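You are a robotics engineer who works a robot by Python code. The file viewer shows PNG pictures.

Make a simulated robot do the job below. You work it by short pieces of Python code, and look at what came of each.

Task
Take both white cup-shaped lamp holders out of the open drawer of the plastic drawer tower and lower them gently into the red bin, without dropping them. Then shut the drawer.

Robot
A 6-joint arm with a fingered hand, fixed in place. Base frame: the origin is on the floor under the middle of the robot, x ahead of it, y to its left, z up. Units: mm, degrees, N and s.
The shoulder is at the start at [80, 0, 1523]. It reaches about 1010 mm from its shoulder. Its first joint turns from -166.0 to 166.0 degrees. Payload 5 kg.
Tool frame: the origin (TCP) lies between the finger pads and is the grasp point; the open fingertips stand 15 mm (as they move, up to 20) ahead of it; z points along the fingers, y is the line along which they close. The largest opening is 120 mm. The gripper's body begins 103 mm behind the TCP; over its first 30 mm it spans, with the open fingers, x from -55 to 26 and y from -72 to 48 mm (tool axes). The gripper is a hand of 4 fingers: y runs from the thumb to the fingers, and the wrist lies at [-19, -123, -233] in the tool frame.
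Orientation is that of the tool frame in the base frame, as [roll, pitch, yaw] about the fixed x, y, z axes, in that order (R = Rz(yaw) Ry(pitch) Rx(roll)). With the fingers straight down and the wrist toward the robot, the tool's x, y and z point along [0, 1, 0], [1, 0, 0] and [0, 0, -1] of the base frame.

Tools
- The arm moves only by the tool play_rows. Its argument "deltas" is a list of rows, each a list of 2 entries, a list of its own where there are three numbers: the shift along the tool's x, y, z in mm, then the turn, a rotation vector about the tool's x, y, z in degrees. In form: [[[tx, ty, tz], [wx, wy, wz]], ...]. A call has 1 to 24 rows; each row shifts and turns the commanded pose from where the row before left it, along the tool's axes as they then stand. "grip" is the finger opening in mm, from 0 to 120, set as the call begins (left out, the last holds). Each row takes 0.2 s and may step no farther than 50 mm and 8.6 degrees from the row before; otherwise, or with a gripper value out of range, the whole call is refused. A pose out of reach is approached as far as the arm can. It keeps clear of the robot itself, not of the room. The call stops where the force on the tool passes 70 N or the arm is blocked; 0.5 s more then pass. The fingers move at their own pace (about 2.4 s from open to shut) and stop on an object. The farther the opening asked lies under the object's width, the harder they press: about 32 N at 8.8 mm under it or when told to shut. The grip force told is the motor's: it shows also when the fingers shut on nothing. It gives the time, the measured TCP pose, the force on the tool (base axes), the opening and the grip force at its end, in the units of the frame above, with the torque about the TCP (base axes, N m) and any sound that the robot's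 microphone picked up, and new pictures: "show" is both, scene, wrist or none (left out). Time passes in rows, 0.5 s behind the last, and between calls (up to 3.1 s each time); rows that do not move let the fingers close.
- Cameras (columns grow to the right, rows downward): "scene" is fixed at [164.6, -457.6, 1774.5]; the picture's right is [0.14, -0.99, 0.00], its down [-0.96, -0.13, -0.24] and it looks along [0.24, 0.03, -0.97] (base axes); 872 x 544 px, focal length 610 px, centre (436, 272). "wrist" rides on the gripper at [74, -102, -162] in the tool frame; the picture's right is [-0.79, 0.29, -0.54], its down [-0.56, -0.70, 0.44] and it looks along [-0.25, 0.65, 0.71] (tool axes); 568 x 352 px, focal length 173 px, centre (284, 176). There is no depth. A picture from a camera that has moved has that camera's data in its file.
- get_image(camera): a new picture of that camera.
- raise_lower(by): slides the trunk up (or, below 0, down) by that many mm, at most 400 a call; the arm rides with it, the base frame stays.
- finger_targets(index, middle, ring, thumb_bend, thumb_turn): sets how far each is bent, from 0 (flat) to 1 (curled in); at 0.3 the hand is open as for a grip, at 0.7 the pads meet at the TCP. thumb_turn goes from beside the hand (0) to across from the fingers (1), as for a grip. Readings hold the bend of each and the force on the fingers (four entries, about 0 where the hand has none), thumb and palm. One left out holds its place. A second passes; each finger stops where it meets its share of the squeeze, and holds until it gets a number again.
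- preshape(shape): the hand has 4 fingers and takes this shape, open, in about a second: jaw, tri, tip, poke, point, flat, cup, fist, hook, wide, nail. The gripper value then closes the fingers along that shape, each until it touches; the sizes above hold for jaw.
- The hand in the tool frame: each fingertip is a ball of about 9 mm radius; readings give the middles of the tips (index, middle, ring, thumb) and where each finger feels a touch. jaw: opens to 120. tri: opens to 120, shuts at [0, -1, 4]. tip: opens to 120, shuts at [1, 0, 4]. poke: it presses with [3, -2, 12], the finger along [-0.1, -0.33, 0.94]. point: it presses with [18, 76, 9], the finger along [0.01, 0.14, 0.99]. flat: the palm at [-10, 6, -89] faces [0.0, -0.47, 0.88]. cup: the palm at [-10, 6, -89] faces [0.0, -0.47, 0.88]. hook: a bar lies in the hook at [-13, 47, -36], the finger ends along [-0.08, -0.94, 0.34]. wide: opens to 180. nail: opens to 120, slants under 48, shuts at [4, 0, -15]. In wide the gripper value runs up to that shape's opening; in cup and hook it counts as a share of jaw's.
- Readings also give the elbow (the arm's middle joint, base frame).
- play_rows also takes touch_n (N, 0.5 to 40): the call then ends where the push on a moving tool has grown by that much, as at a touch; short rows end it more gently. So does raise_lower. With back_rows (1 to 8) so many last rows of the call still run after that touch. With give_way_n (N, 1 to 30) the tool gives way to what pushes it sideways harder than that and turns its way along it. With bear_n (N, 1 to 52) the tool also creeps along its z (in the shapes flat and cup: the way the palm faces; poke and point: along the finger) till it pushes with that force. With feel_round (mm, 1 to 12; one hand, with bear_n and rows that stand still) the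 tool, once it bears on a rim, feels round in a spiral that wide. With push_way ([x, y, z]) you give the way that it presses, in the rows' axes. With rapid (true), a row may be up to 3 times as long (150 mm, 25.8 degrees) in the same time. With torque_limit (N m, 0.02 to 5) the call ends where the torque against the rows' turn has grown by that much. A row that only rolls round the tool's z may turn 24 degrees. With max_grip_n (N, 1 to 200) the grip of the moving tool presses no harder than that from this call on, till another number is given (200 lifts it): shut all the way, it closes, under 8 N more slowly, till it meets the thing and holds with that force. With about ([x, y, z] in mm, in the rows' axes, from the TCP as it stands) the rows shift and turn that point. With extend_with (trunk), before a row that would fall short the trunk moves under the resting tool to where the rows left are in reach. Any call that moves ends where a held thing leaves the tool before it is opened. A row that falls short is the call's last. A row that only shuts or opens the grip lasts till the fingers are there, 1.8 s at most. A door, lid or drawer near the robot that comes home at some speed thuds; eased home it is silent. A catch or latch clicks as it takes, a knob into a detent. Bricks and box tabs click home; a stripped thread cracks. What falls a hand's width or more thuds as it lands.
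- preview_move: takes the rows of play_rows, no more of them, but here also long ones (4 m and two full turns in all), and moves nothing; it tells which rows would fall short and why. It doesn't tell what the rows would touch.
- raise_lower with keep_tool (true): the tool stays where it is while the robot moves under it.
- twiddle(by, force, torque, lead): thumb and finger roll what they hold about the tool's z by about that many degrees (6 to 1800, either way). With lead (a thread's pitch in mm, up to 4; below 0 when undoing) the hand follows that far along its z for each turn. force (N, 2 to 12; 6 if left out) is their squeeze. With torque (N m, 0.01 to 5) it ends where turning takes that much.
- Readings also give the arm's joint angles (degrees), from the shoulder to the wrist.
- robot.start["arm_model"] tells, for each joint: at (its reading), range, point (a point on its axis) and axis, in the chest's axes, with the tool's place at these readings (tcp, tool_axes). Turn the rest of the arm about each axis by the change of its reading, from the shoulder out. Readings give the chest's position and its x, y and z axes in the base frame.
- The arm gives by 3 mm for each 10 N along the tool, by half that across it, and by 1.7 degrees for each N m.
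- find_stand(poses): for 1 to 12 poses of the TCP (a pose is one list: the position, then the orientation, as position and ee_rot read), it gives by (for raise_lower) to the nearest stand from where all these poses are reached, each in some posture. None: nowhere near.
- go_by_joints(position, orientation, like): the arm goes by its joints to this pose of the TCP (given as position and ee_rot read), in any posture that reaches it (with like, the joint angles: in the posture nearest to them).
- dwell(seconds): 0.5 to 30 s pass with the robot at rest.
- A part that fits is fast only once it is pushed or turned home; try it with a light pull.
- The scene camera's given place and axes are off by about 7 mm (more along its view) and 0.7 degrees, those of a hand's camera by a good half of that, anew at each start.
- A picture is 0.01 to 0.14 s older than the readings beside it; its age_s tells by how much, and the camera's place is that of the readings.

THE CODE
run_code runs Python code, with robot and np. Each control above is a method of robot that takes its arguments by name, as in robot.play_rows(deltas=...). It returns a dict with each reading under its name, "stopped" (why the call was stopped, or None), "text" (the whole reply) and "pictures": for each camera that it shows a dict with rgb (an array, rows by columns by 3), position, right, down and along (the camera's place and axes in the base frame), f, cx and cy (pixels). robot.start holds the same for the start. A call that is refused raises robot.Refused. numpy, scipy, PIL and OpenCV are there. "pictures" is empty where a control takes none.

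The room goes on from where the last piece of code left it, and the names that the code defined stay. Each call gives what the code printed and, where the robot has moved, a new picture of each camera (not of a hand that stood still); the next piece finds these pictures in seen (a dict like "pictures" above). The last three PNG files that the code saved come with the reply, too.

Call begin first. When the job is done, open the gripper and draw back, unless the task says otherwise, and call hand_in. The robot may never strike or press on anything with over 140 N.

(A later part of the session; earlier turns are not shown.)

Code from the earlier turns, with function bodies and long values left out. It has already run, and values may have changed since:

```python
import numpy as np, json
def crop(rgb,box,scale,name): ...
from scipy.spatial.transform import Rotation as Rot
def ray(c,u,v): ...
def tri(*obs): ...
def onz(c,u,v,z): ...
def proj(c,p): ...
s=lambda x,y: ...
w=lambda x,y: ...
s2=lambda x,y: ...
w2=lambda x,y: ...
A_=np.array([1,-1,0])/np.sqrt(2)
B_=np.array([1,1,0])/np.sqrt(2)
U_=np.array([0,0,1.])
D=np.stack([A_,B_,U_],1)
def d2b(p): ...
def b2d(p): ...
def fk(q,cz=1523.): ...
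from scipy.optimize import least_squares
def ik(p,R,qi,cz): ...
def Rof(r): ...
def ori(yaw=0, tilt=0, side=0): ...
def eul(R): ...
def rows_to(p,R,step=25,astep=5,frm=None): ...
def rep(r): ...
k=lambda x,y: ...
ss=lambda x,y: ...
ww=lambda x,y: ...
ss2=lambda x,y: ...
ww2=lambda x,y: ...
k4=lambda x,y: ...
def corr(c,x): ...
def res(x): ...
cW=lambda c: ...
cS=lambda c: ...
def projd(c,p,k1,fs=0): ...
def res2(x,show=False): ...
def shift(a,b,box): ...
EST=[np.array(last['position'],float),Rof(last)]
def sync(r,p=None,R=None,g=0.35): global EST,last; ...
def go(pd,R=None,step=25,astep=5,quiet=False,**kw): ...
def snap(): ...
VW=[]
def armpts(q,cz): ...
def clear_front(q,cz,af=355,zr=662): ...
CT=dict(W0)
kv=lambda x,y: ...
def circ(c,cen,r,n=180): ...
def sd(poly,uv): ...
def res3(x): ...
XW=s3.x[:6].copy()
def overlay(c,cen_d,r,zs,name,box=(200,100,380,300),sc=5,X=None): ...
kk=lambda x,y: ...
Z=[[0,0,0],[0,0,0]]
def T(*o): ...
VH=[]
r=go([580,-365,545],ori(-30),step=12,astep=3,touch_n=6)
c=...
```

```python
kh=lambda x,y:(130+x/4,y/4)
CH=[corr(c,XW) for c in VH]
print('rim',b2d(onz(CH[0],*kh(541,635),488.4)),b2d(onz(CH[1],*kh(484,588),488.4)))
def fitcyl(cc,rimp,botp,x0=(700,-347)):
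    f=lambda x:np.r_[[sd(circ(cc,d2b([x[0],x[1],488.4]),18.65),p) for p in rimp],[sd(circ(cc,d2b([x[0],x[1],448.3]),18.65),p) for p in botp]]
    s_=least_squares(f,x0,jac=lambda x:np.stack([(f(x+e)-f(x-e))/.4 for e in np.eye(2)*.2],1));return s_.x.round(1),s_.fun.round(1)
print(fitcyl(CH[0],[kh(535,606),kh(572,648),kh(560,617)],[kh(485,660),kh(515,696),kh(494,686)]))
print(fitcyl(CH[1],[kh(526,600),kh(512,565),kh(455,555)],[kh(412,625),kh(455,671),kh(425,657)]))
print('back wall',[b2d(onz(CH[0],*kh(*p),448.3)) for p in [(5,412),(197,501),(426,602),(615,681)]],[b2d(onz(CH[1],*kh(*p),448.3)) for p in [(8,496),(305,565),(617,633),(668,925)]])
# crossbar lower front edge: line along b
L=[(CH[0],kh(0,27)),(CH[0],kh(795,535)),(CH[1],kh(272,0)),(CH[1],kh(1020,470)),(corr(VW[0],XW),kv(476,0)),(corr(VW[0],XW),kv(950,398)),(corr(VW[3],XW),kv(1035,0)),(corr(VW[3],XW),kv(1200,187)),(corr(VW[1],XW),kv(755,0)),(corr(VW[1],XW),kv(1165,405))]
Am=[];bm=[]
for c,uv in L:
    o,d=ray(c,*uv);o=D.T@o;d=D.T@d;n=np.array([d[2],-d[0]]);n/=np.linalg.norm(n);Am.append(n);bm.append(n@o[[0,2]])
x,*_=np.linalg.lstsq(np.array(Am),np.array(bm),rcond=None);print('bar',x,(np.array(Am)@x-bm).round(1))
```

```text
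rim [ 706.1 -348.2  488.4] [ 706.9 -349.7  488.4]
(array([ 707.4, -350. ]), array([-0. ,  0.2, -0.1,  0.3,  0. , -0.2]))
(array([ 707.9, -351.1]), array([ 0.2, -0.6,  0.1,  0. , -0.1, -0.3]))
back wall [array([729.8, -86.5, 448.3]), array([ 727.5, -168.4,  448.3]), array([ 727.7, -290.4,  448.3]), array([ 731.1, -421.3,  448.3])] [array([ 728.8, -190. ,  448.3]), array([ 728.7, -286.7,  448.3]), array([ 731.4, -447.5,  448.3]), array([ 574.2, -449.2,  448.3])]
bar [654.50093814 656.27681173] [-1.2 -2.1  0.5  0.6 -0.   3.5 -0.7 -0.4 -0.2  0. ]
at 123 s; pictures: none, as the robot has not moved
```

```python
def ori2(yaw,tilt,roll=0):
    # tilt about the tool's y (fingers toward tool +x), roll about the horizontal across y, then yaw
    R0=np.stack([B_,A_,-U_],1)
    return Rot.from_rotvec(U_*np.radians(yaw)).as_matrix()@Rot.from_rotvec(-B_*np.radians(roll)).as_matrix()@Rot.from_rotvec(A_*np.radians(tilt)).as_matrix()@R0
print(b2d(100*ori2(-90,40)[:,2]),b2d(100*ori2(-90,40,10)[:,1]))
def hand_spheres(op,shape='tip'):
    yf=op/2+9;S=[]
    xs=[0] if shape=='tip' else [11.4,-11.5]
    for x in xs: S+=[('f',(x,yf,5),9.5),('f',(x*.8+2,yf+10,-17),11),('f',(x*.5+5,yf+16,-45),12)]
    S+=[('f',(0,-yf,4),9.5),('f',(0,-yf-10,-18),12),('f',(0,-yf-15,-45),15),('h',(0,-50,-85),27)]
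    for x in ([-13,-36] if shape=='tip' else [-36]): S+=[('h',(x,30,-42),12),('h',(x,10,-42),11)]
    for x in (9,-15,-40): S+=[('h',(x,30,-92),19),('h',(x,0,-115),20),('h',(x,-35,-132),22)]
    S+=[('h',(-19,-62,-152),40),('h',(-19,-90,-190),48),('c',(77.5,-111,-172),22),('c',(50,-105,-182),10)]
    return S
BOX={'front':((326,-449,630),(356,-87,660)),'front2':((350,-449,440),(356,-87,660)),'left':((350,-90,440),(735,-84,660)),'right':((350,-452,440),(735,-447,660)),'back':((730,-450,440),(735,-87,660)),'floor':((350,-450,430),(735,-87,448)),'upper':((653,-462,656),(1040,-76,885)),'uh':((626,-362,840),(660,-178,872))}
def bd(p,b):
    lo,hi=np.array(b[0]),np.array(b[1]);d=np.maximum(lo-p,p-hi)
    return np.linalg.norm(np.maximum(d,0))+min(d.max(),0)
def clear(pd,R,cz,qi,op=55,shape='tip'):
    q,e=ik(d2b(pd),R,qi,cz);a=armpts(q,cz)
    S=[(n,np.array(pd)+D.T@R@np.array(p),r) for n,p,r in hand_spheres(op,shape)]
    S+=[('w',a['wrist'],62)]+[('arm',a['fore']+(a['wrist']-a['fore'])*t,50) for t in np.linspace(0,1,9)]
    out={}
    for n,p,r in S:
        for bn,b in BOX.items():
            d=bd(p,b)-r
            if d<45: out[n+'-'+bn]=min(out.get(n+'-'+bn,99),int(round(d)))
    return q,e,out
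for yaw in (-70,-80,-90):
  for tilt in (30,38,46):
    for cz in (1110,1070):
        q,e,o=clear([705,-350,473],ori2(yaw,tilt),cz,[80,35,0,40,-30,-20,30])
        print(yaw,tilt,cz,q,e,o)
```

```text
[ 64.3   0.  -76.6] [  0.  -98.5  17.4]
-70 30 1110 [ 80.   37.3   0.   34.1  -2.4 -25.2  47. ] 0.0 {'f-back': 1, 'f-floor': 11, 'f-right': 29, 'h-back': 32, 'h-floor': 31, 'h-right': 22, 'h-upper': 40, 'c-upper': -18, 'arm-front': 23, 'arm-front2': 23}
-70 30 1070 [ 80.   33.4   0.   48.4  -1.8 -35.6  46.3] 0.0 {'f-back': 1, 'f-floor': 11, 'f-right': 29, 'h-back': 32, 'h-floor': 31, 'h-right': 22, 'h-upper': 40, 'c-upper': -18, 'arm-front': -12, 'arm-front2': -12, 'arm-left': 20}
-70 38 1110 [ 82.1  35.9   0.   33.   15.5 -18.7  33.7] 0.0 {'f-back': 0, 'f-floor': 12, 'f-right': 28, 'h-right': 20, 'h-back': 37, 'h-floor': 24, 'c-upper': 6, 'arm-front': 5, 'arm-front2': 5}
-70 38 1070 [ 82.1  31.5   0.   48.2  10.1 -29.3  39.6] 0.0 {'f-back': 0, 'f-floor': 12, 'f-right': 28, 'h-right': 20, 'h-back': 37, 'h-floor': 24, 'c-upper': 6, 'arm-front': -29, 'arm-front2': -29, 'arm-left': 19}
-70 46 1110 [ 84.   36.7   0.   26.8  53.4 -13.1   0. ] 0.0 {'f-back': 0, 'f-floor': 12, 'f-right': 26, 'h-right': 18, 'h-back': 40, 'h-floor': 16, 'c-upper': 30, 'arm-front': -9, 'arm-front2': -9}
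-70 46 1070 [ 84.   30.6   0.   45.6  27.8 -23.   26.8] 0.0 {'f-back': 0, 'f-floor': 12, 'f-right': 26, 'h-right': 18, 'h-back': 40, 'h-floor': 16, 'c-upper': 30, 'arm-front': -44, 'arm-front2': -44, 'arm-left': 24}
-80 30 1110 [ 76.9  36.3   0.   36.1 -22.  -28.9  73.5] 0.0 {'f-back': 7, 'f-floor': 11, 'f-right': 30, 'h-back': 38, 'h-floor': 31, 'h-right': 34, 'h-upper': 31, 'c-back': 41, 'c-upper': -27, 'w-upper': 38, 'arm-front': 24, 'arm-front2': 24, 'arm-left': 38}
-80 30 1070 [ 76.9  32.7   0.   49.6 -17.  -38.3  67.5] 0.0 {'f-back': 7, 'f-floor': 11, 'f-right': 30, 'h-back': 38, 'h-floor': 31, 'h-right': 34, 'h-upper': 31, 'c-back': 41, 'c-upper': -27, 'w-upper': 39, 'arm-front': -14, 'arm-front2': -14, 'arm-left': 4}
-80 38 1110 [ 78.6  33.5   0.   37.5 -15.7 -20.9  71.6] 0.0 {'f-back': 6, 'f-floor': 12, 'f-right': 29, 'h-back': 43, 'h-floor': 24, 'h-right': 33, 'c-upper': -11, 'arm-front': 2, 'arm-front2': 2, 'arm-left': 25}
-80 38 1070 [ 78.6  29.8   0.   51.1 -10.9 -30.6  66.3] 0.0 {'f-back': 6, 'f-floor': 12, 'f-right': 29, 'h-back': 43, 'h-floor': 24, 'h-right': 33, 'c-upper': -11, 'arm-front': -33, 'arm-front2': -33, 'arm-left': -3}
-80 46 1110 [ 80.2  32.4   0.   35.   -4.7 -11.2  65. ] 0.0 {'f-back': 6, 'f-floor': 12, 'f-right': 28, 'h-floor': 16, 'h-right': 32, 'c-upper': 15, 'arm-front': -17, 'arm-front2': -17, 'arm-left': 21}
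-80 46 1070 [ 80.2  28.    0.   50.2  -2.4 -21.8  62.7] 0.0 {'f-back': 6, 'f-floor': 12, 'f-right': 28, 'h-floor': 16, 'h-right': 32, 'c-upper': 15, 'arm-front': -47, 'arm-front2': -44, 'arm-left': 0}
-90 30 1110 [ 73.9  37.6   0.   33.6 -36.7 -34.   95.4] 0.0 {'f-back': 13, 'f-floor': 11, 'f-right': 32, 'h-back': 40, 'h-floor': 31, 'h-upper': 18, 'c-back': 22, 'c-upper': -27, 'w-upper': 20, 'arm-front': 33, 'arm-front2': 33, 'arm-left': 33, 'arm-upper': 32}
-90 30 1070 [ 73.9  33.6   0.   48.  -29.5 -42.8  86.2] 0.0 {'f-back': 13, 'f-floor': 11, 'f-right': 32, 'h-back': 40, 'h-floor': 31, 'h-upper': 18, 'c-back': 22, 'c-upper': -27, 'w-upper': 20, 'arm-front': -9, 'arm-front2': -9, 'arm-left': -3, 'arm-upper': 32}
-90 38 1110 [ 75.1  33.7   0.   37.2 -37.6 -26.7 100.3] 0.0 {'f-back': 12, 'f-floor': 12, 'f-right': 32, 'h-floor': 24, 'h-upper': 44, 'c-upper': -22, 'w-upper': 45, 'arm-front': 7, 'arm-front2': 7, 'arm-left': 16}
-90 38 1070 [ 75.1  29.9   0.   50.9 -28.4 -35.1  89.6] 0.0 {'f-back': 12, 'f-floor': 12, 'f-right': 32, 'h-floor': 24, 'h-upper': 44, 'c-upper': -22, 'arm-front': -29, 'arm-front2': -29, 'arm-left': -19}
-90 46 1110 [ 76.3  31.6   0.   36.5 -45.2 -17.8 112.1] 0.0 {'f-back': 12, 'f-floor': 12, 'f-right': 32, 'h-floor': 16, 'c-upper': -2, 'arm-front': -13, 'arm-front2': -13, 'arm-left': 4}
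-90 46 1070 [ 76.3  27.4   0.   51.1 -29.4 -26.1  95.2] 0.0 {'f-back': 12, 'f-floor': 12, 'f-right': 32, 'h-floor': 16, 'c-upper': -2, 'arm-front': -49, 'arm-front2': -49, 'arm-left': -21}
at 123 s; pictures: none, as the robot has not moved
```

```python
r=go([540,-320,570],ori(-15),step=12,astep=3)
r=robot.preshape(shape='point');last=r;rep(r)
r=robot.dwell(seconds=1.0);last=r;print(r['fingertips'],r['bend'])
c=snap();VP=c
crop(c['rgb'],(200,60,440,300),5,'a.png')
for yaw in (-10,-20,-30):
  for cz in (1180,1150,1130):
    R=ori(yaw);pd=np.array([707.5,-350.5,472])-D.T@R@np.array(r['fingertips'][0])
    q,e,o=clear(pd,R,cz,last['joint angles'],op=20);print(yaw,cz,pd.round(0),q,e,o)
```

```text
t 124.4 d [ 539.4 -320.6  567.6] rot [-179.9, 0.1, 30.3] F(d) [ 0.3 -1.   0.2] T [-0.01, 0.01, -0.01] w 55.6 gf 0.2 ff [0.0, 0.1, 0.0, 0.1, 0.0, 0.0] q [90.5, 19.0, 0.0, 76.7, 20.0, -64.2, -34.5] cz 1179.1 stopped None
t 126.0 d [ 539.4 -320.6  567.9] rot [-179.8, 0.0, 30.2] F(d) [ 0.1  1.  -0.1] T [0.03, 0.01, 0.0] w 0.0 gf 0.0 ff [0.0, 0.1, 0.0, 0.1, 0.0, 0.1] q [90.5, 19.1, 0.0, 76.7, 19.9, -64.3, -34.4] cz 1179.1 stopped None
[[17.3, 75.1, -0.1], [-13.1, -7.7, -67.8], [-33.2, -11.6, -74.0], [21.2, 37.9, -32.2]] [0.28, 1.0, 1.0, 1.0, 0.86]
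-10 1180 [ 631. -354.  472.] [ 86.7  45.9   0.   11.9  38.4 -28.2 -60.7] 16.8 {'f-floor': 9, 'h-right': 29}
-10 1150 [ 631. -354.  472.] [ 87.2  48.3   0.   11.9  36.1 -32.6 -58.2] 2.0 {'f-floor': 9, 'h-right': 29}
-10 1130 [ 631. -354.  472.] [ 87.3  41.4   0.   29.8  28.5 -42.4 -48.6] 0.0 {'f-floor': 9, 'h-right': 29, 'w-right': 43}
-20 1180 [ 631. -341.  472.] [ 84.5  45.4   0.   11.9  28.7 -24.1 -42.2] 3.7 {'f-floor': 9, 'h-right': 39}
-20 1150 [ 631. -341.  472.] [ 84.6  37.2   0.   34.3  19.2 -37.7 -31.3] 0.0 {'f-floor': 9, 'h-right': 39}
-20 1130 [ 631. -341.  472.] [ 84.6  34.8   0.   42.3  17.2 -43.1 -28.6] 0.0 {'f-floor': 9, 'h-right': 39, 'arm-front': 36, 'arm-front2': 36}
-30 1180 [ 634. -328.  472.] [ 81.4  38.    0.   27.1   8.1 -28.5 -12.2] 0.0 {'f-floor': 9}
-30 1150 [ 634. -328.  472.] [ 81.4  33.1   0.   41.9   6.2 -38.3 -10. ] 0.0 {'f-floor': 9, 'arm-front': 44, 'arm-front2': 44}
-30 1130 [ 634. -328.  472.] [ 81.4  31.4   0.   48.4   5.6 -43.1  -9.2] 0.0 {'f-floor': 9, 'arm-front': 29, 'arm-front2': 29}
at 127 s; pictures: scene, wrist, a.png
```

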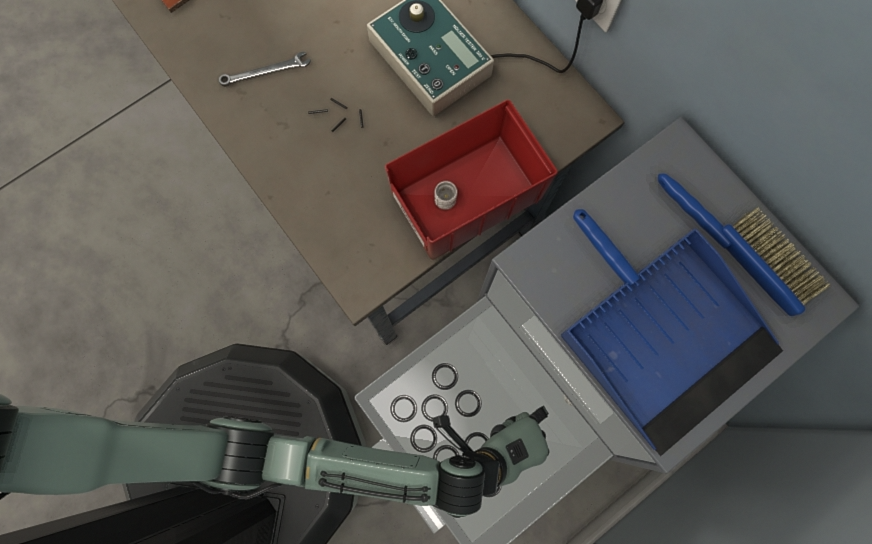

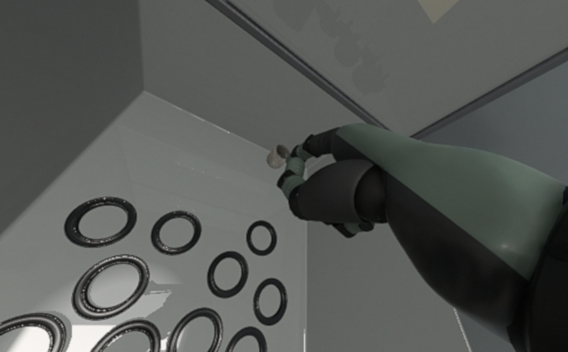

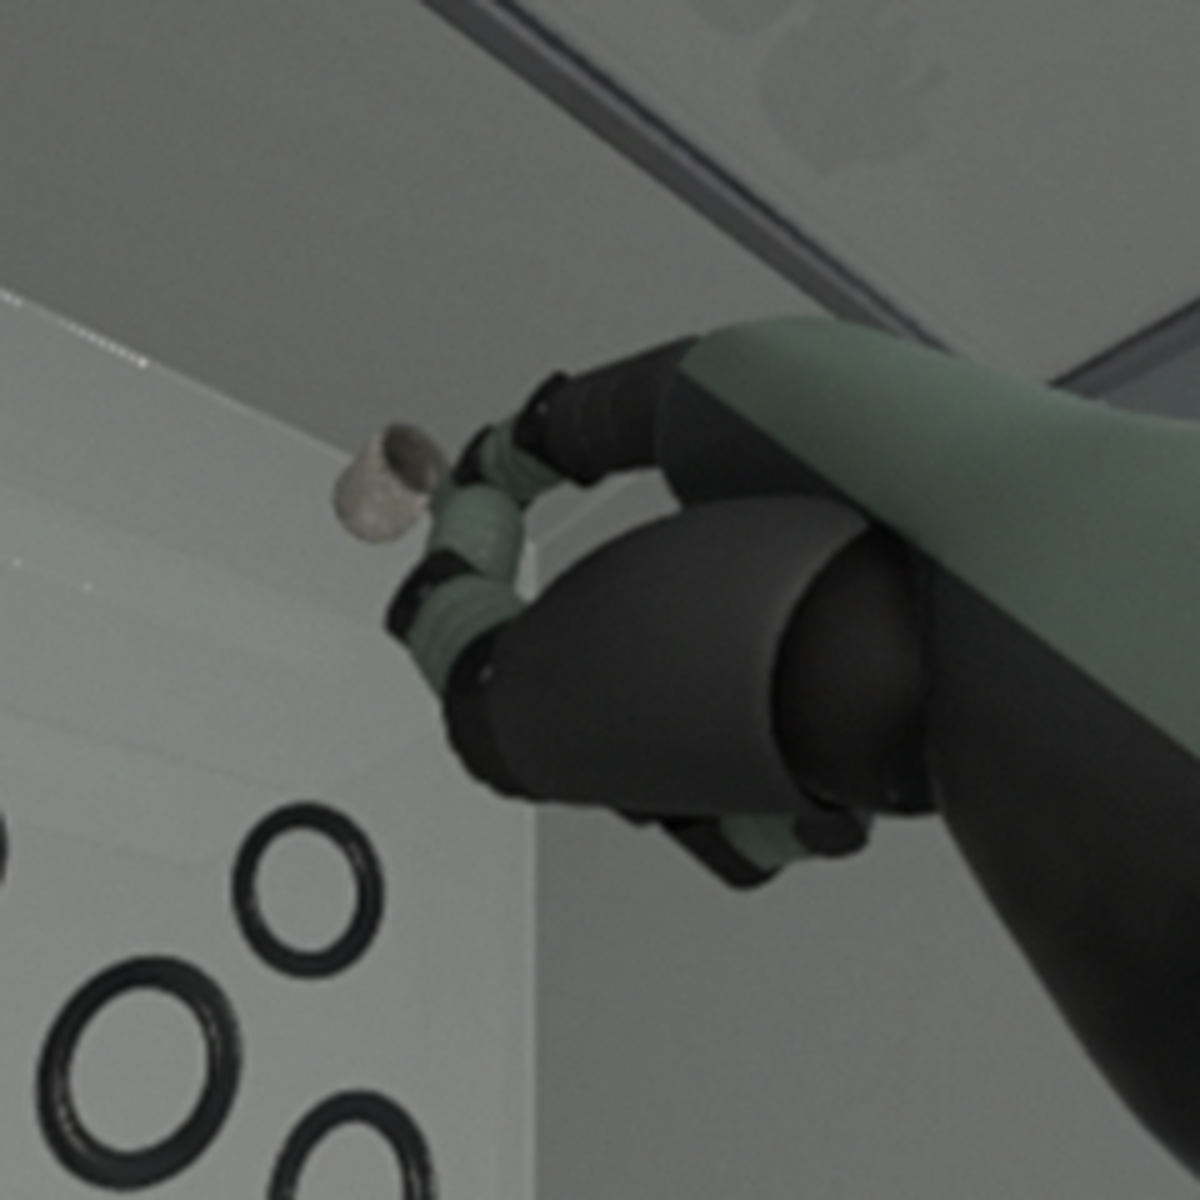

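```python
r=robot.finger_targets(thumb_bend=0.05,thumb_turn=0.97);last=r
r=robot.dwell(seconds=1.5);last=r;print(r['fingertips'],r['bend']);rep(r)
r=robot.raise_lower(by=-20,keep_tool=True);sync(r,*EST);rep(r)
c=snap()
crop(c['rgb'],(200,60,440,300),5,'a.png')
print(proj(corr(CT,XW),last['fingertips'][0]))
```

```text
[[17.3, 75.1, -0.1], [-13.1, -7.7, -67.8], [-33.2, -11.6, -74.0], [8.4, -75.8, 0.3]] [0.28, 1.0, 1.0, 0.29, 0.92]
t 130.2 d [ 539.5 -320.6  567.7] rot [-179.8, 0.0, 30.2] F(d) [-0.1 -0.3  0.5] T [0.02, -0.01, -0.02] w 135.2 gf 0.0 ff [0.0, 0.0, 0.0, 0.0, 0.0, 0.1] q [90.5, 19.1, 0.0, 76.6, 20.0, -64.3, -34.4] cz 1179.1 stopped None
t 131.1 d [ 539.4 -320.5  567.2] rot [-179.8, 0.0, 30.2] F(d) [0.3 0.1 0. ] T [0.01, 0.02, 0.01] w 152.5 gf 0.0 ff [0.0, 0.0, 0.0, 0.1, 0.0, 0.0] q [90.5, 19.1, 0.0, 79.5, 19.5, -67.0, -33.3] cz 1160.9 stopped None
[291.9249771  161.23294089]
at 132 s; pictures: scene, wrist, a.png
```

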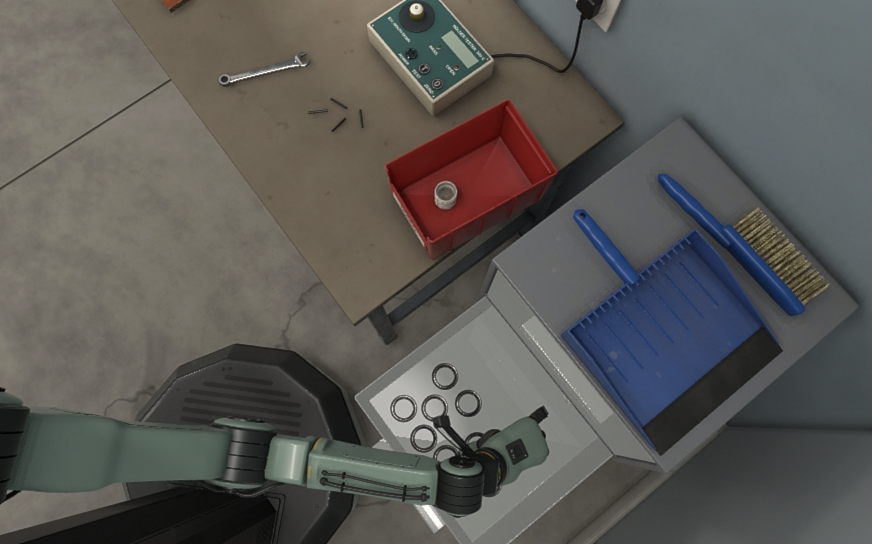

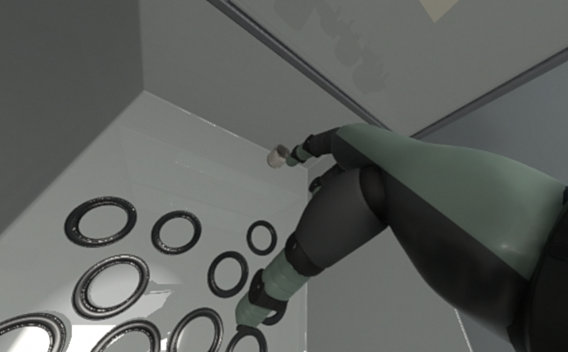

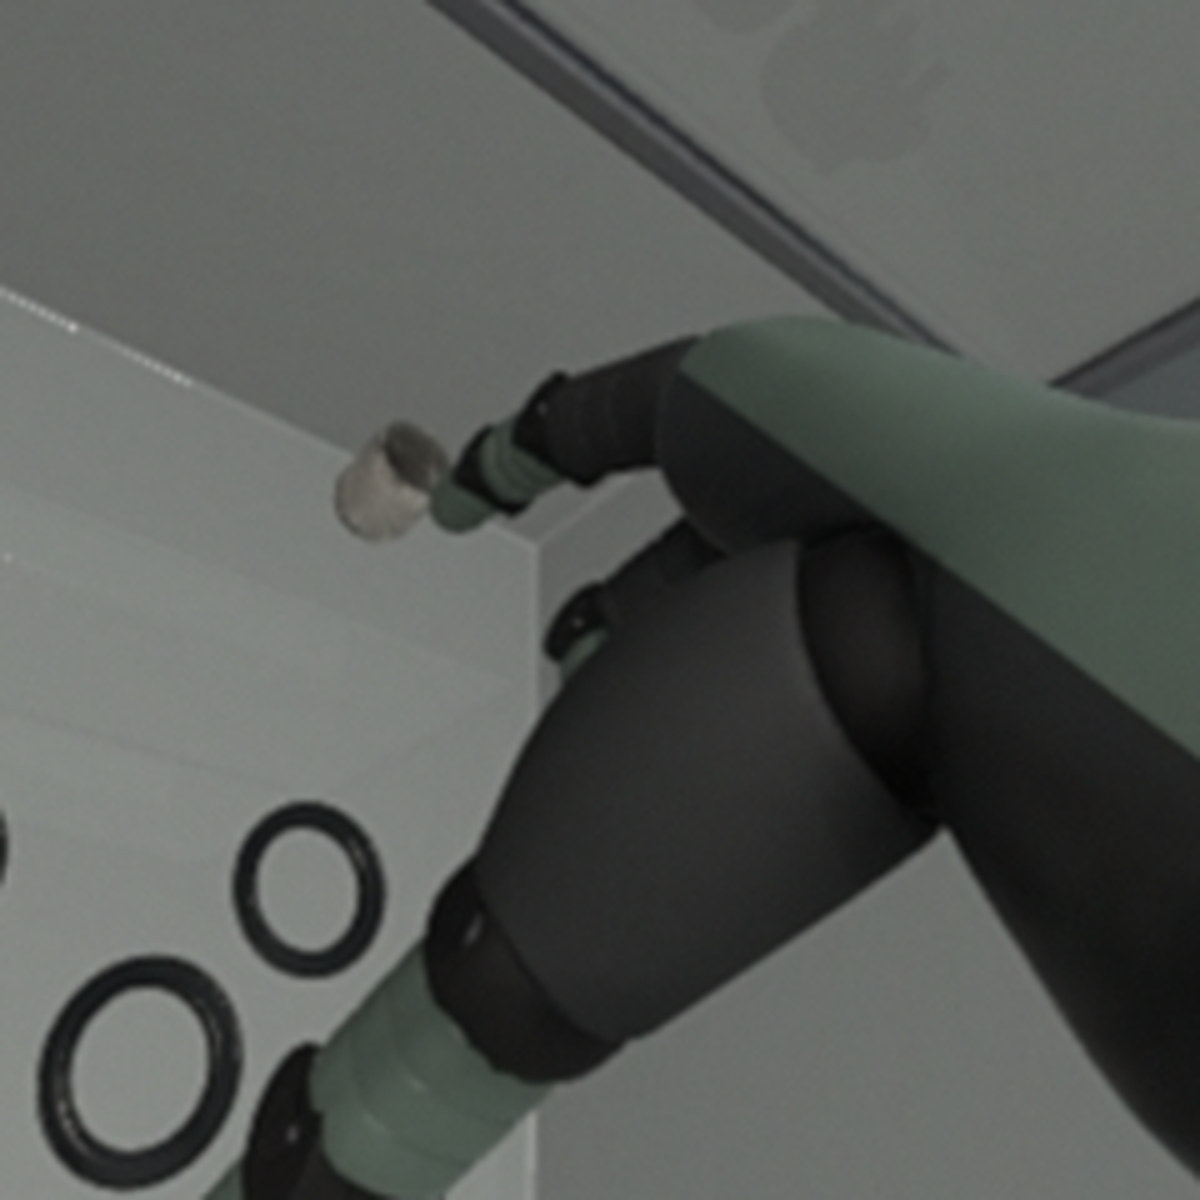

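```python
r=robot.dwell(seconds=1.0);last=r;print(r['fingertips'],r['bend'])
TIP=np.array(r['fingertips'][0])
def tipgoal(pt,R): return np.array(pt,float)-D.T@R@TIP
for yaw in (-20,-30):
  for cz in (1161,1175):
    for pt in ([707.5,-350.5,505],[707.5,-350.5,472],[660,-340,472],[620,-330,472]):
        R=ori(yaw);pd=tipgoal(pt,R)
        q,e,o=clear(pd,R,cz,last['joint angles'],op=20);print(yaw,cz,pd.round(0),q,e,o)
```

```text
[[17.3, 75.1, -0.1], [-13.1, -7.7, -67.8], [-33.2, -11.6, -74.0], [6.6, -91.9, -7.3]] [0.28, 1.0, 1.0, 0.06, 0.92]
-20 1161 [ 631. -341.  505.] [ 84.6  34.7   0.   43.   17.  -43.6 -28.4] 0.0 {'f-floor': 42, 'h-upper': 21, 'h-right': 39}
-20 1161 [ 631. -341.  472.] [ 84.6  39.3   0.   28.2  21.2 -34.  -33.7] 0.0 {'f-floor': 9, 'h-right': 39}
-20 1161 [ 584. -331.  472.] [ 86.9  27.3   0.   50.   18.9 -44.  -31.6] 0.0 {'f-floor': 9, 'arm-front': 23, 'arm-front2': 23}
-20 1161 [ 544. -321.  472.] [ 89.1  20.3   0.   61.3  19.1 -48.7 -32.5] 0.0 {'f-floor': 9, 'w-front': 17, 'w-front2': 17, 'arm-front': 8, 'arm-front2': 8}
-20 1175 [ 631. -341.  505.] [ 84.6  36.1   0.   37.8  18.3 -40.  -30. ] 0.0 {'f-floor': 42, 'h-upper': 21, 'h-right': 39}
-20 1175 [ 631. -341.  472.] [ 84.6  45.8   0.   11.9  28.4 -24.9 -41.9] 1.0 {'f-floor': 9, 'h-right': 39}
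-20 1175 [ 584. -331.  472.] [ 86.9  28.5   0.   45.5  20.1 -40.8 -33.3] 0.0 {'f-floor': 9, 'arm-front': 30, 'arm-front2': 30}
-20 1175 [ 544. -321.  472.] [ 89.1  21.1   0.   57.7  20.  -46.  -33.8] 0.0 {'f-floor': 9, 'w-front': 18, 'w-front2': 18, 'arm-front': 12, 'arm-front2': 12}
-30 1161 [ 634. -328.  505.] [ 81.4  31.3   0.   49.    5.6 -43.6  -9.2] 0.0 {'f-floor': 42, 'h-upper': 19}
-30 1161 [ 634. -328.  472.] [ 81.4  34.4   0.   37.5   6.7 -35.3 -10.6] 0.0 {'f-floor': 9}
-30 1161 [ 586. -317.  472.] [ 83.5  24.2   0.   55.2   7.5 -42.9 -12.4] 0.0 {'f-floor': 9, 'arm-front': 21, 'arm-front2': 21}
-30 1161 [ 546. -307.  472.] [ 85.5  17.5   0.   65.6   8.7 -46.9 -14.4] 0.0 {'f-floor': 9, 'w-front': 25, 'w-front2': 25, 'arm-front': 6, 'arm-front2': 6}
-30 1175 [ 634. -328.  505.] [ 81.4  32.4   0.   44.6   5.9 -40.3  -9.7] 0.0 {'f-floor': 42, 'h-upper': 19}
-30 1175 [ 634. -328.  472.] [ 81.4  36.8   0.   30.4   7.6 -30.6 -11.6] 0.0 {'f-floor': 9}
-30 1175 [ 586. -317.  472.] [ 83.5  25.1   0.   51.1   8.  -39.9 -13. ] 0.0 {'f-floor': 9, 'arm-front': 27, 'arm-front2': 27}
-30 1175 [ 546. -307.  472.] [ 85.5  18.1   0.   62.2   9.1 -44.2 -15. ] 0.0 {'f-floor': 9, 'w-front': 25, 'w-front2': 25, 'arm-front': 10, 'arm-front2': 10}
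at 133 s; pictures: scene, wrist
```

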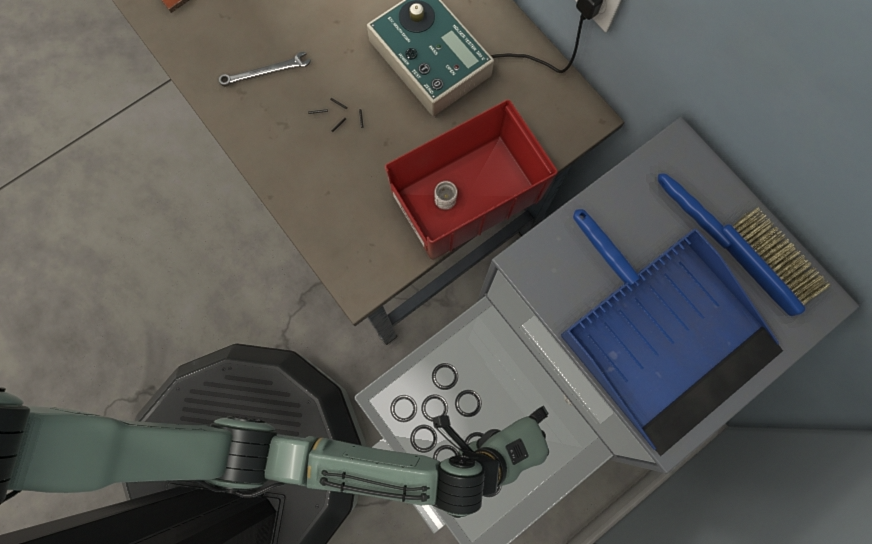

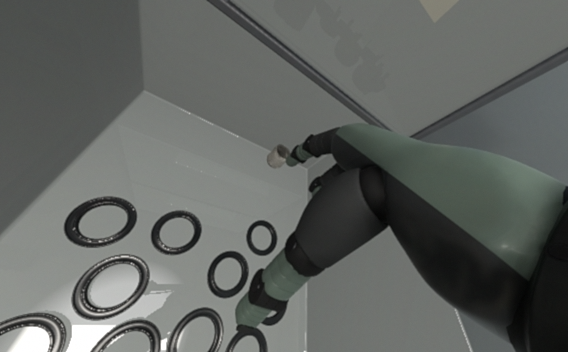

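```python
RP=ori(-25)
r=go(tipgoal([655,-342,512],RP),RP,step=6,astep=2,touch_n=5)
assert not r['stopped']
r=go(tipgoal([706,-350.5,506],RP),RP,step=4,touch_n=3)
c=snap();overlay(c,(707.5,-350.5),18.65,(448.3,488.4),'a.png',box=(240,110,340,210),sc=10)
def tipnow(r=None):
    r=last if r is None else r
    return b2d(np.array(r['position'])+Rof(r)@np.array(r['fingertips'][0]))
print(tipnow())
```

```text
t 135.8 d [ 578.5 -326.5  511.9] rot [179.9, 0.1, 20.1] F(d) [ 0.7 -0.3 -0.3] T [-0.01, 0.02, 0.0] w 152.6 gf 0.1 ff [0.0, 0.1, 0.1, 0.0, 0.1, 0.0] q [85.8, 23.0, 0.0, 64.0, 12.0, -51.6, -20.4] cz 1161.0 stopped None
t 139.1 d [ 630.2 -336.8  506.6] rot [179.9, 0.1, 20.1] F(d) [-0.4  0.2  0.3] T [0.0, -0.02, -0.02] w 152.6 gf 0.0 ff [0.0, 0.1, 0.1, 0.0, 0.1, 0.0] q [83.2, 32.1, 0.0, 48.0, 11.2, -44.3, -18.9] cz 1161.0 stopped None
[ 705.6 -352.7  506.8]
at 140 s; pictures: scene, wrist, a.png
```

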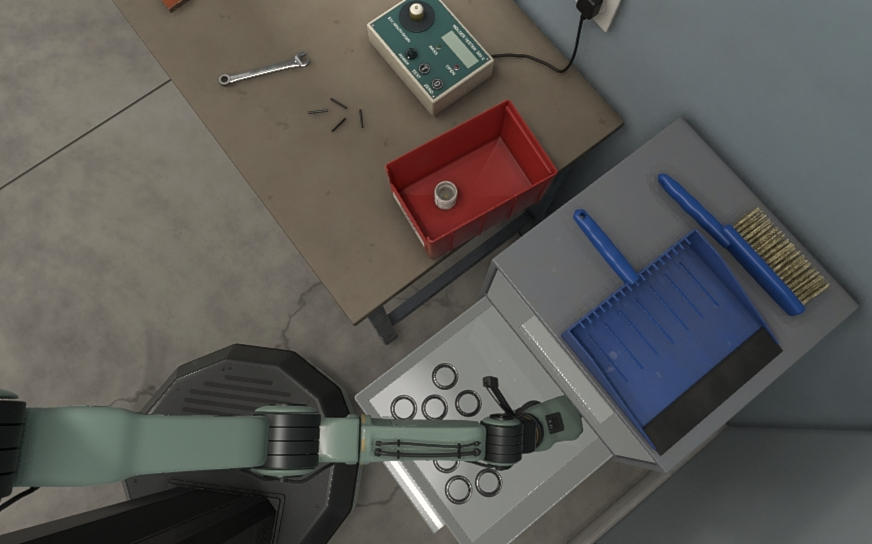

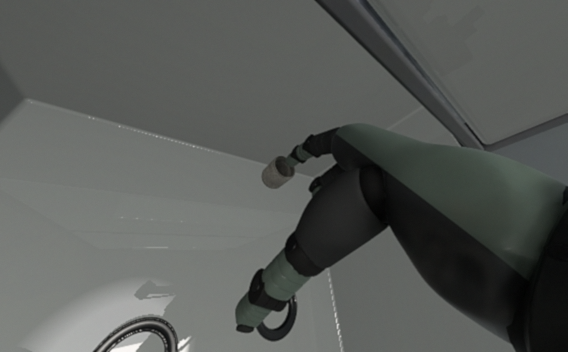

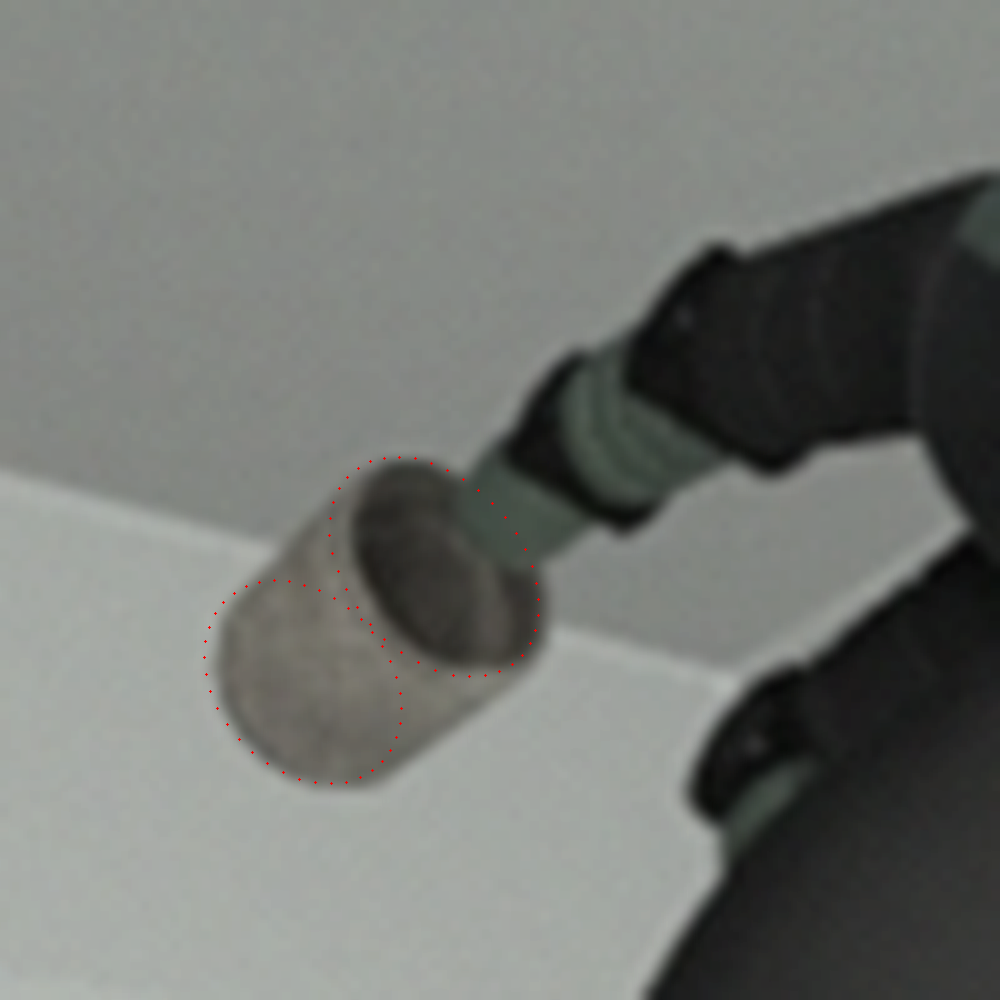

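```python
print('est tip',b2d(EST[0]+EST[1]@TIP))
e=b2d(EST[0]+EST[1]@TIP)
r=go(tipgoal([e[0]+1,e[1],500],RP),RP,step=2,touch_n=2.5)
r=go(tipgoal([e[0]+1,e[1],473],RP),RP,step=1.25,touch_n=2)
print(tipnow(),r['text'][-500:])
c=snap();overlay(c,(707.5,-352),18.65,(448.3,488.4),'a.png',box=(240,110,340,210),sc=10)
```

```text
est tip [ 705.9 -351.3  506.3]
t 140.9 d [ 630.8 -335.7  500.3] rot [179.9, 0.1, 20.0] F(d) [0.  0.1 0. ] T [-0.01, 0.0, 0.04] w 152.6 gf 0.0 ff [0.0, 0.0, 0.0, 0.1, 0.1, 0.0] q [83.1, 32.8, 0.0, 45.5, 11.6, -42.5, -19.3] cz 1161.0 stopped None
t 145.6 d [ 631.4 -336.1  473.5] rot [179.9, 0.0, 20.0] F(d) [-0.1 -0.2  0. ] T [0.01, 0.02, 0.01] w 152.6 gf 0.1 ff [0.1, 0.1, 0.1, 0.1, 0.0, 0.0] q [83.1, 35.4, 0.0, 36.5, 13.2, -36.3, -21.4] cz 1158.8 stopped None
[ 706.8 -352.1  473.7] rce: 0.1
shape: fingers
bend: [0.28, 1.0, 1.0, 0.06, 0.92]
finger forces: [0.1, 0.1, 0.1, 0.1, 0.0, 0.0]
fingertips: [[17.3, 75.1, -0.1], [-13.1, -7.7, -67.8], [-33.2, -11.6, -74.0], [6.6, -91.9, -7.3]]
joint angles: [83.1, 35.4, 0.0, 36.5, 13.2, -36.3, -21.4]
elbow: [110.9, -265.4, 853.1]
joints allow a turn about the tool's z of: [50.0, -10.0]
trunk travel left (down, up): [-438.0, 402.0]
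chest position: [0.6, -1.4, 1158.8]
chest axes: [[1.0, 0.0, 0.0], [0.0, 1.0, 0.0003], [0.0, -0.0003, 1.0]]
at 146 s; pictures: scene, wrist, a.png
```

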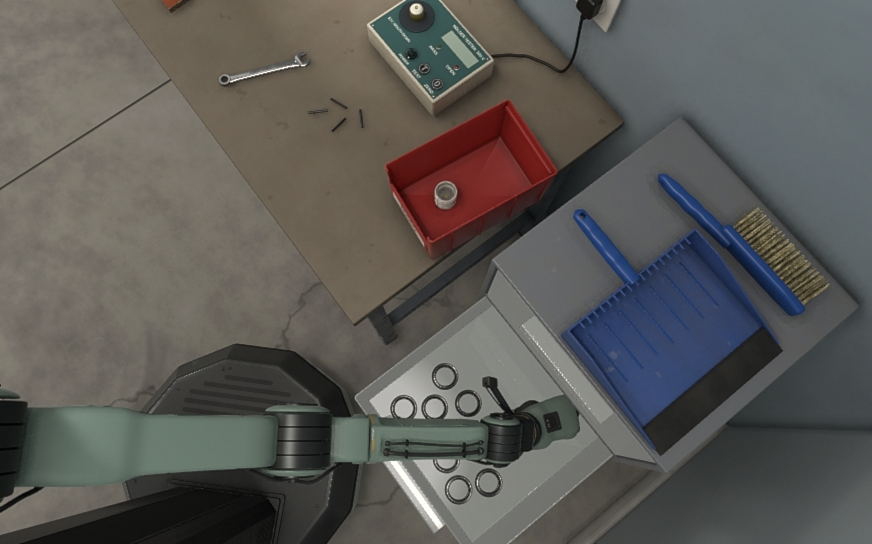

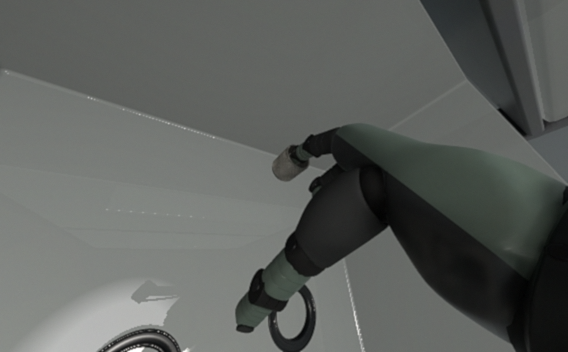

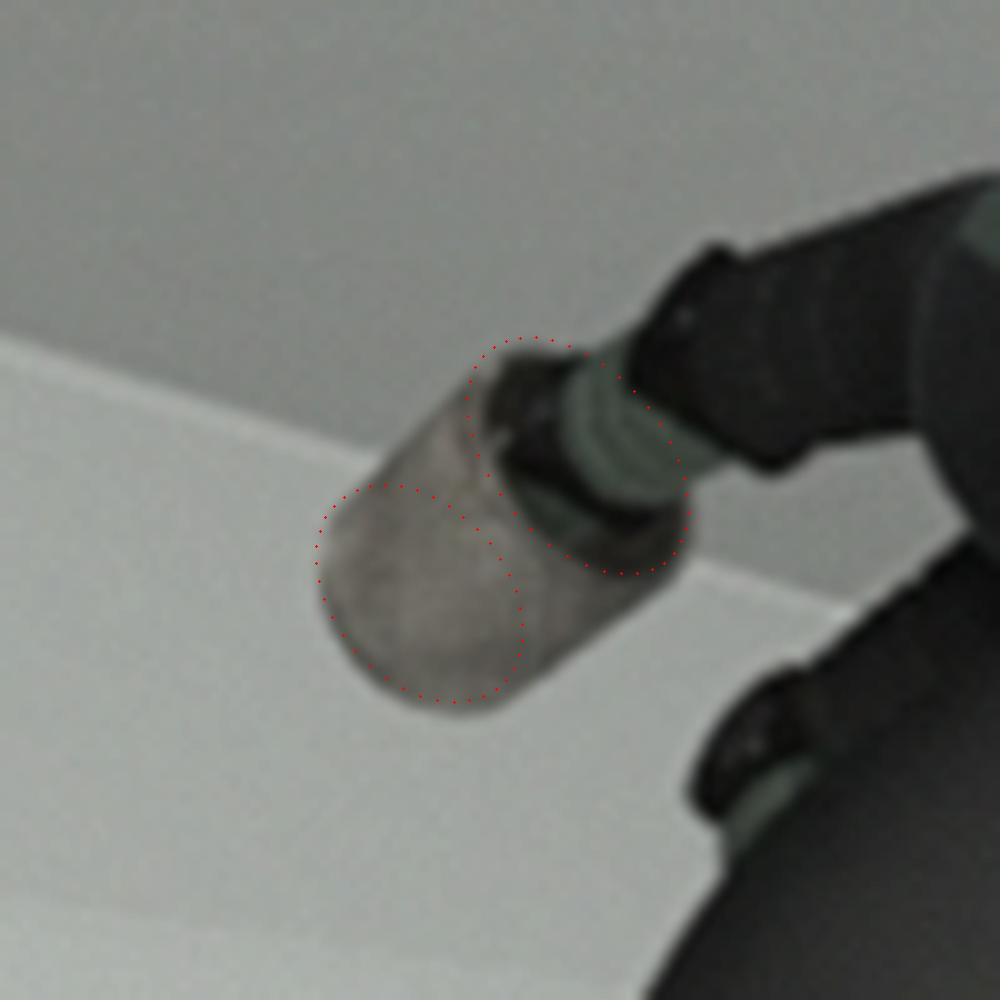

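```python
r=go(tipgoal([682,-347,473],RP),RP,step=2,touch_n=4)
t=tipnow();print(t)
c=snap();overlay(c,(t[0]+3,t[1]),18.65,(448.3,488.4),'a.png',box=(240,110,340,210),sc=8)
```

```text
t 149.1 d [ 606.6 -330.1  473.3] rot [179.9, 0.1, 20.0] F(d) [ 0.7  0.7 -0.1] T [-0.02, -0.02, -0.01] w 152.6 gf 0.7 ff [0.1, 0.0, 0.0, 0.1, 0.0, 0.0] q [84.3, 29.5, 0.0, 47.1, 12.9, -41.1, -21.4] cz 1158.8 stopped None
[ 682.  -346.2  473.5]
at 150 s; pictures: scene, wrist, a.png
```

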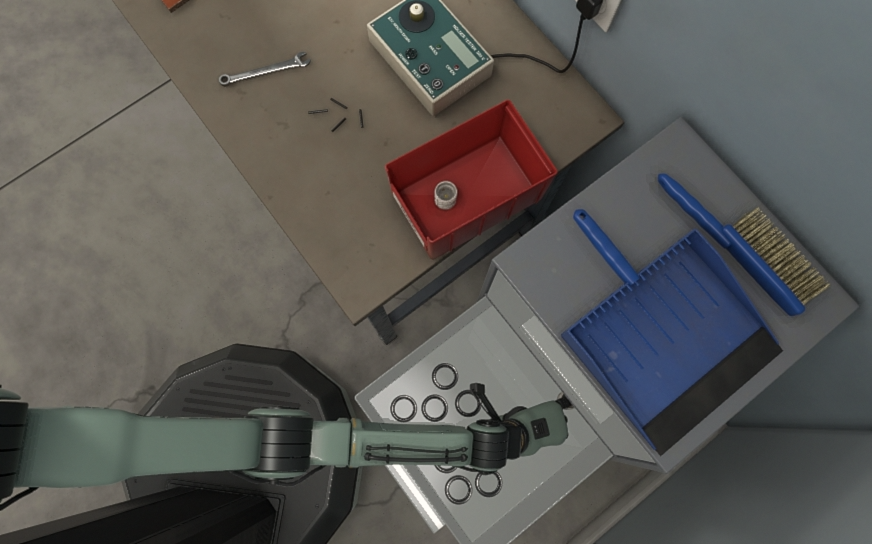

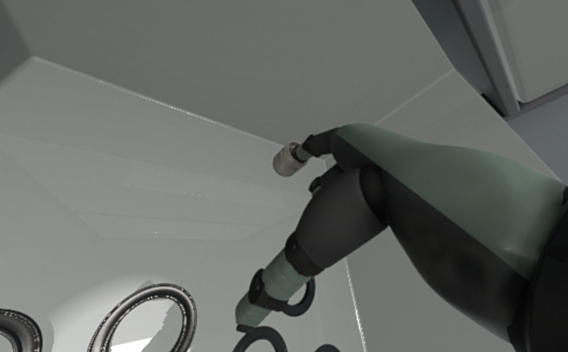

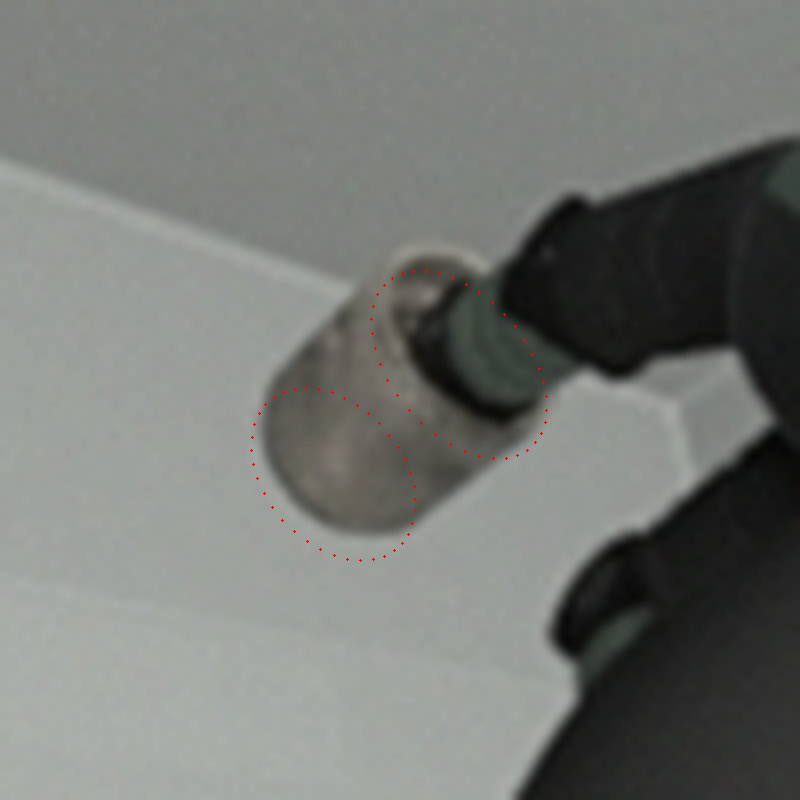

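```python
r=go(tipgoal([660,-338,473],RP),RP,step=2.5,touch_n=4)
assert not r['stopped']
r=go(tipgoal([663,-339,475],RP),RP,step=2,touch_n=4)
r=robot.raise_lower(by=35,keep_tool=True,touch_n=5);sync(r,*EST);rep(r);print(tipnow())
for pt in ([640,-330,473],[615,-318,473]):
    pd=tipgoal(pt,RP);q,e,o=clear(pd,RP,last['chest position'][2],last['joint angles'],op=20);print(pd.round(0),q,e,o)
r=go(tipgoal([640,-330,473.5],RP),RP,step=2.5,touch_n=4)
t=tipnow();print(t)
c=snap();overlay(c,(t[0]+8,t[1]-3),18.65,(448.3,488.4),'a.png',box=(240,110,340,210),sc=8)
```

```text
t 152.1 d [ 583.4 -322.   474.7] rot [179.9, 0.1, 20.0] F(d) [ 1.1 -0.3  0.8] T [0.01, 0.0, 0.02] w 152.6 gf 0.1 ff [0.1, 0.1, 0.0, 0.1, 0.1, 0.0] q [85.1, 24.5, 0.0, 55.5, 12.8, -44.6, -21.5] cz 1158.8 stopped None
t 153.0 d [ 585.7 -323.6  475.4] rot [179.9, 0.1, 20.0] F(d) [-0.2  0.4  0.2] T [0.0, -0.03, 0.02] w 152.6 gf 0.1 ff [0.1, 0.1, 0.1, 0.1, 0.1, 0.0] q [85.0, 25.2, 0.0, 54.7, 12.7, -44.5, -21.4] cz 1158.8 stopped None
t 155.8 d [ 585.5 -323.3  475.1] rot [179.9, 0.0, 20.0] F(d) [-0.1 -0.2 -0.7] T [0.0, 0.03, 0.04] w 152.6 gf 0.0 ff [0.1, 0.0, 0.0, 0.0, 0.0, 0.0] q [85.0, 28.1, 0.0, 43.4, 15.1, -36.3, -24.5] cz 1194.3 stopped None
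[ 660.9 -339.3  475.3]
[ 565. -314.  473.] [ 85.9  23.5   0.   50.5  15.1 -39.1 -24.6] 0.0 {'f-floor': 10, 'w-front': 38, 'w-front2': 38, 'arm-front': 24, 'arm-front2': 24}
[ 540. -302.  473.] [ 86.7  18.3   0.   58.6  15.  -42.1 -24.7] 0.0 {'f-floor': 10, 'w-front': 16, 'w-front2': 16, 'arm-front': 12, 'arm-front2': 12}
t 158.3 d [ 564.9 -315.2  474.3] rot [179.8, 0.1, 20.0] F(d) [-0.5  0.5 -0.2] T [-0.01, 0.0, 0.02] w 152.6 gf 0.2 ff [0.4, 0.0, 0.0, 0.1, 0.0, 0.0] q [85.8, 23.3, 0.0, 51.0, 14.9, -39.2, -24.6] cz 1194.1 stopped None
[ 640.3 -331.2  474.6]
at 159 s; pictures: scene, wrist, a.png
```

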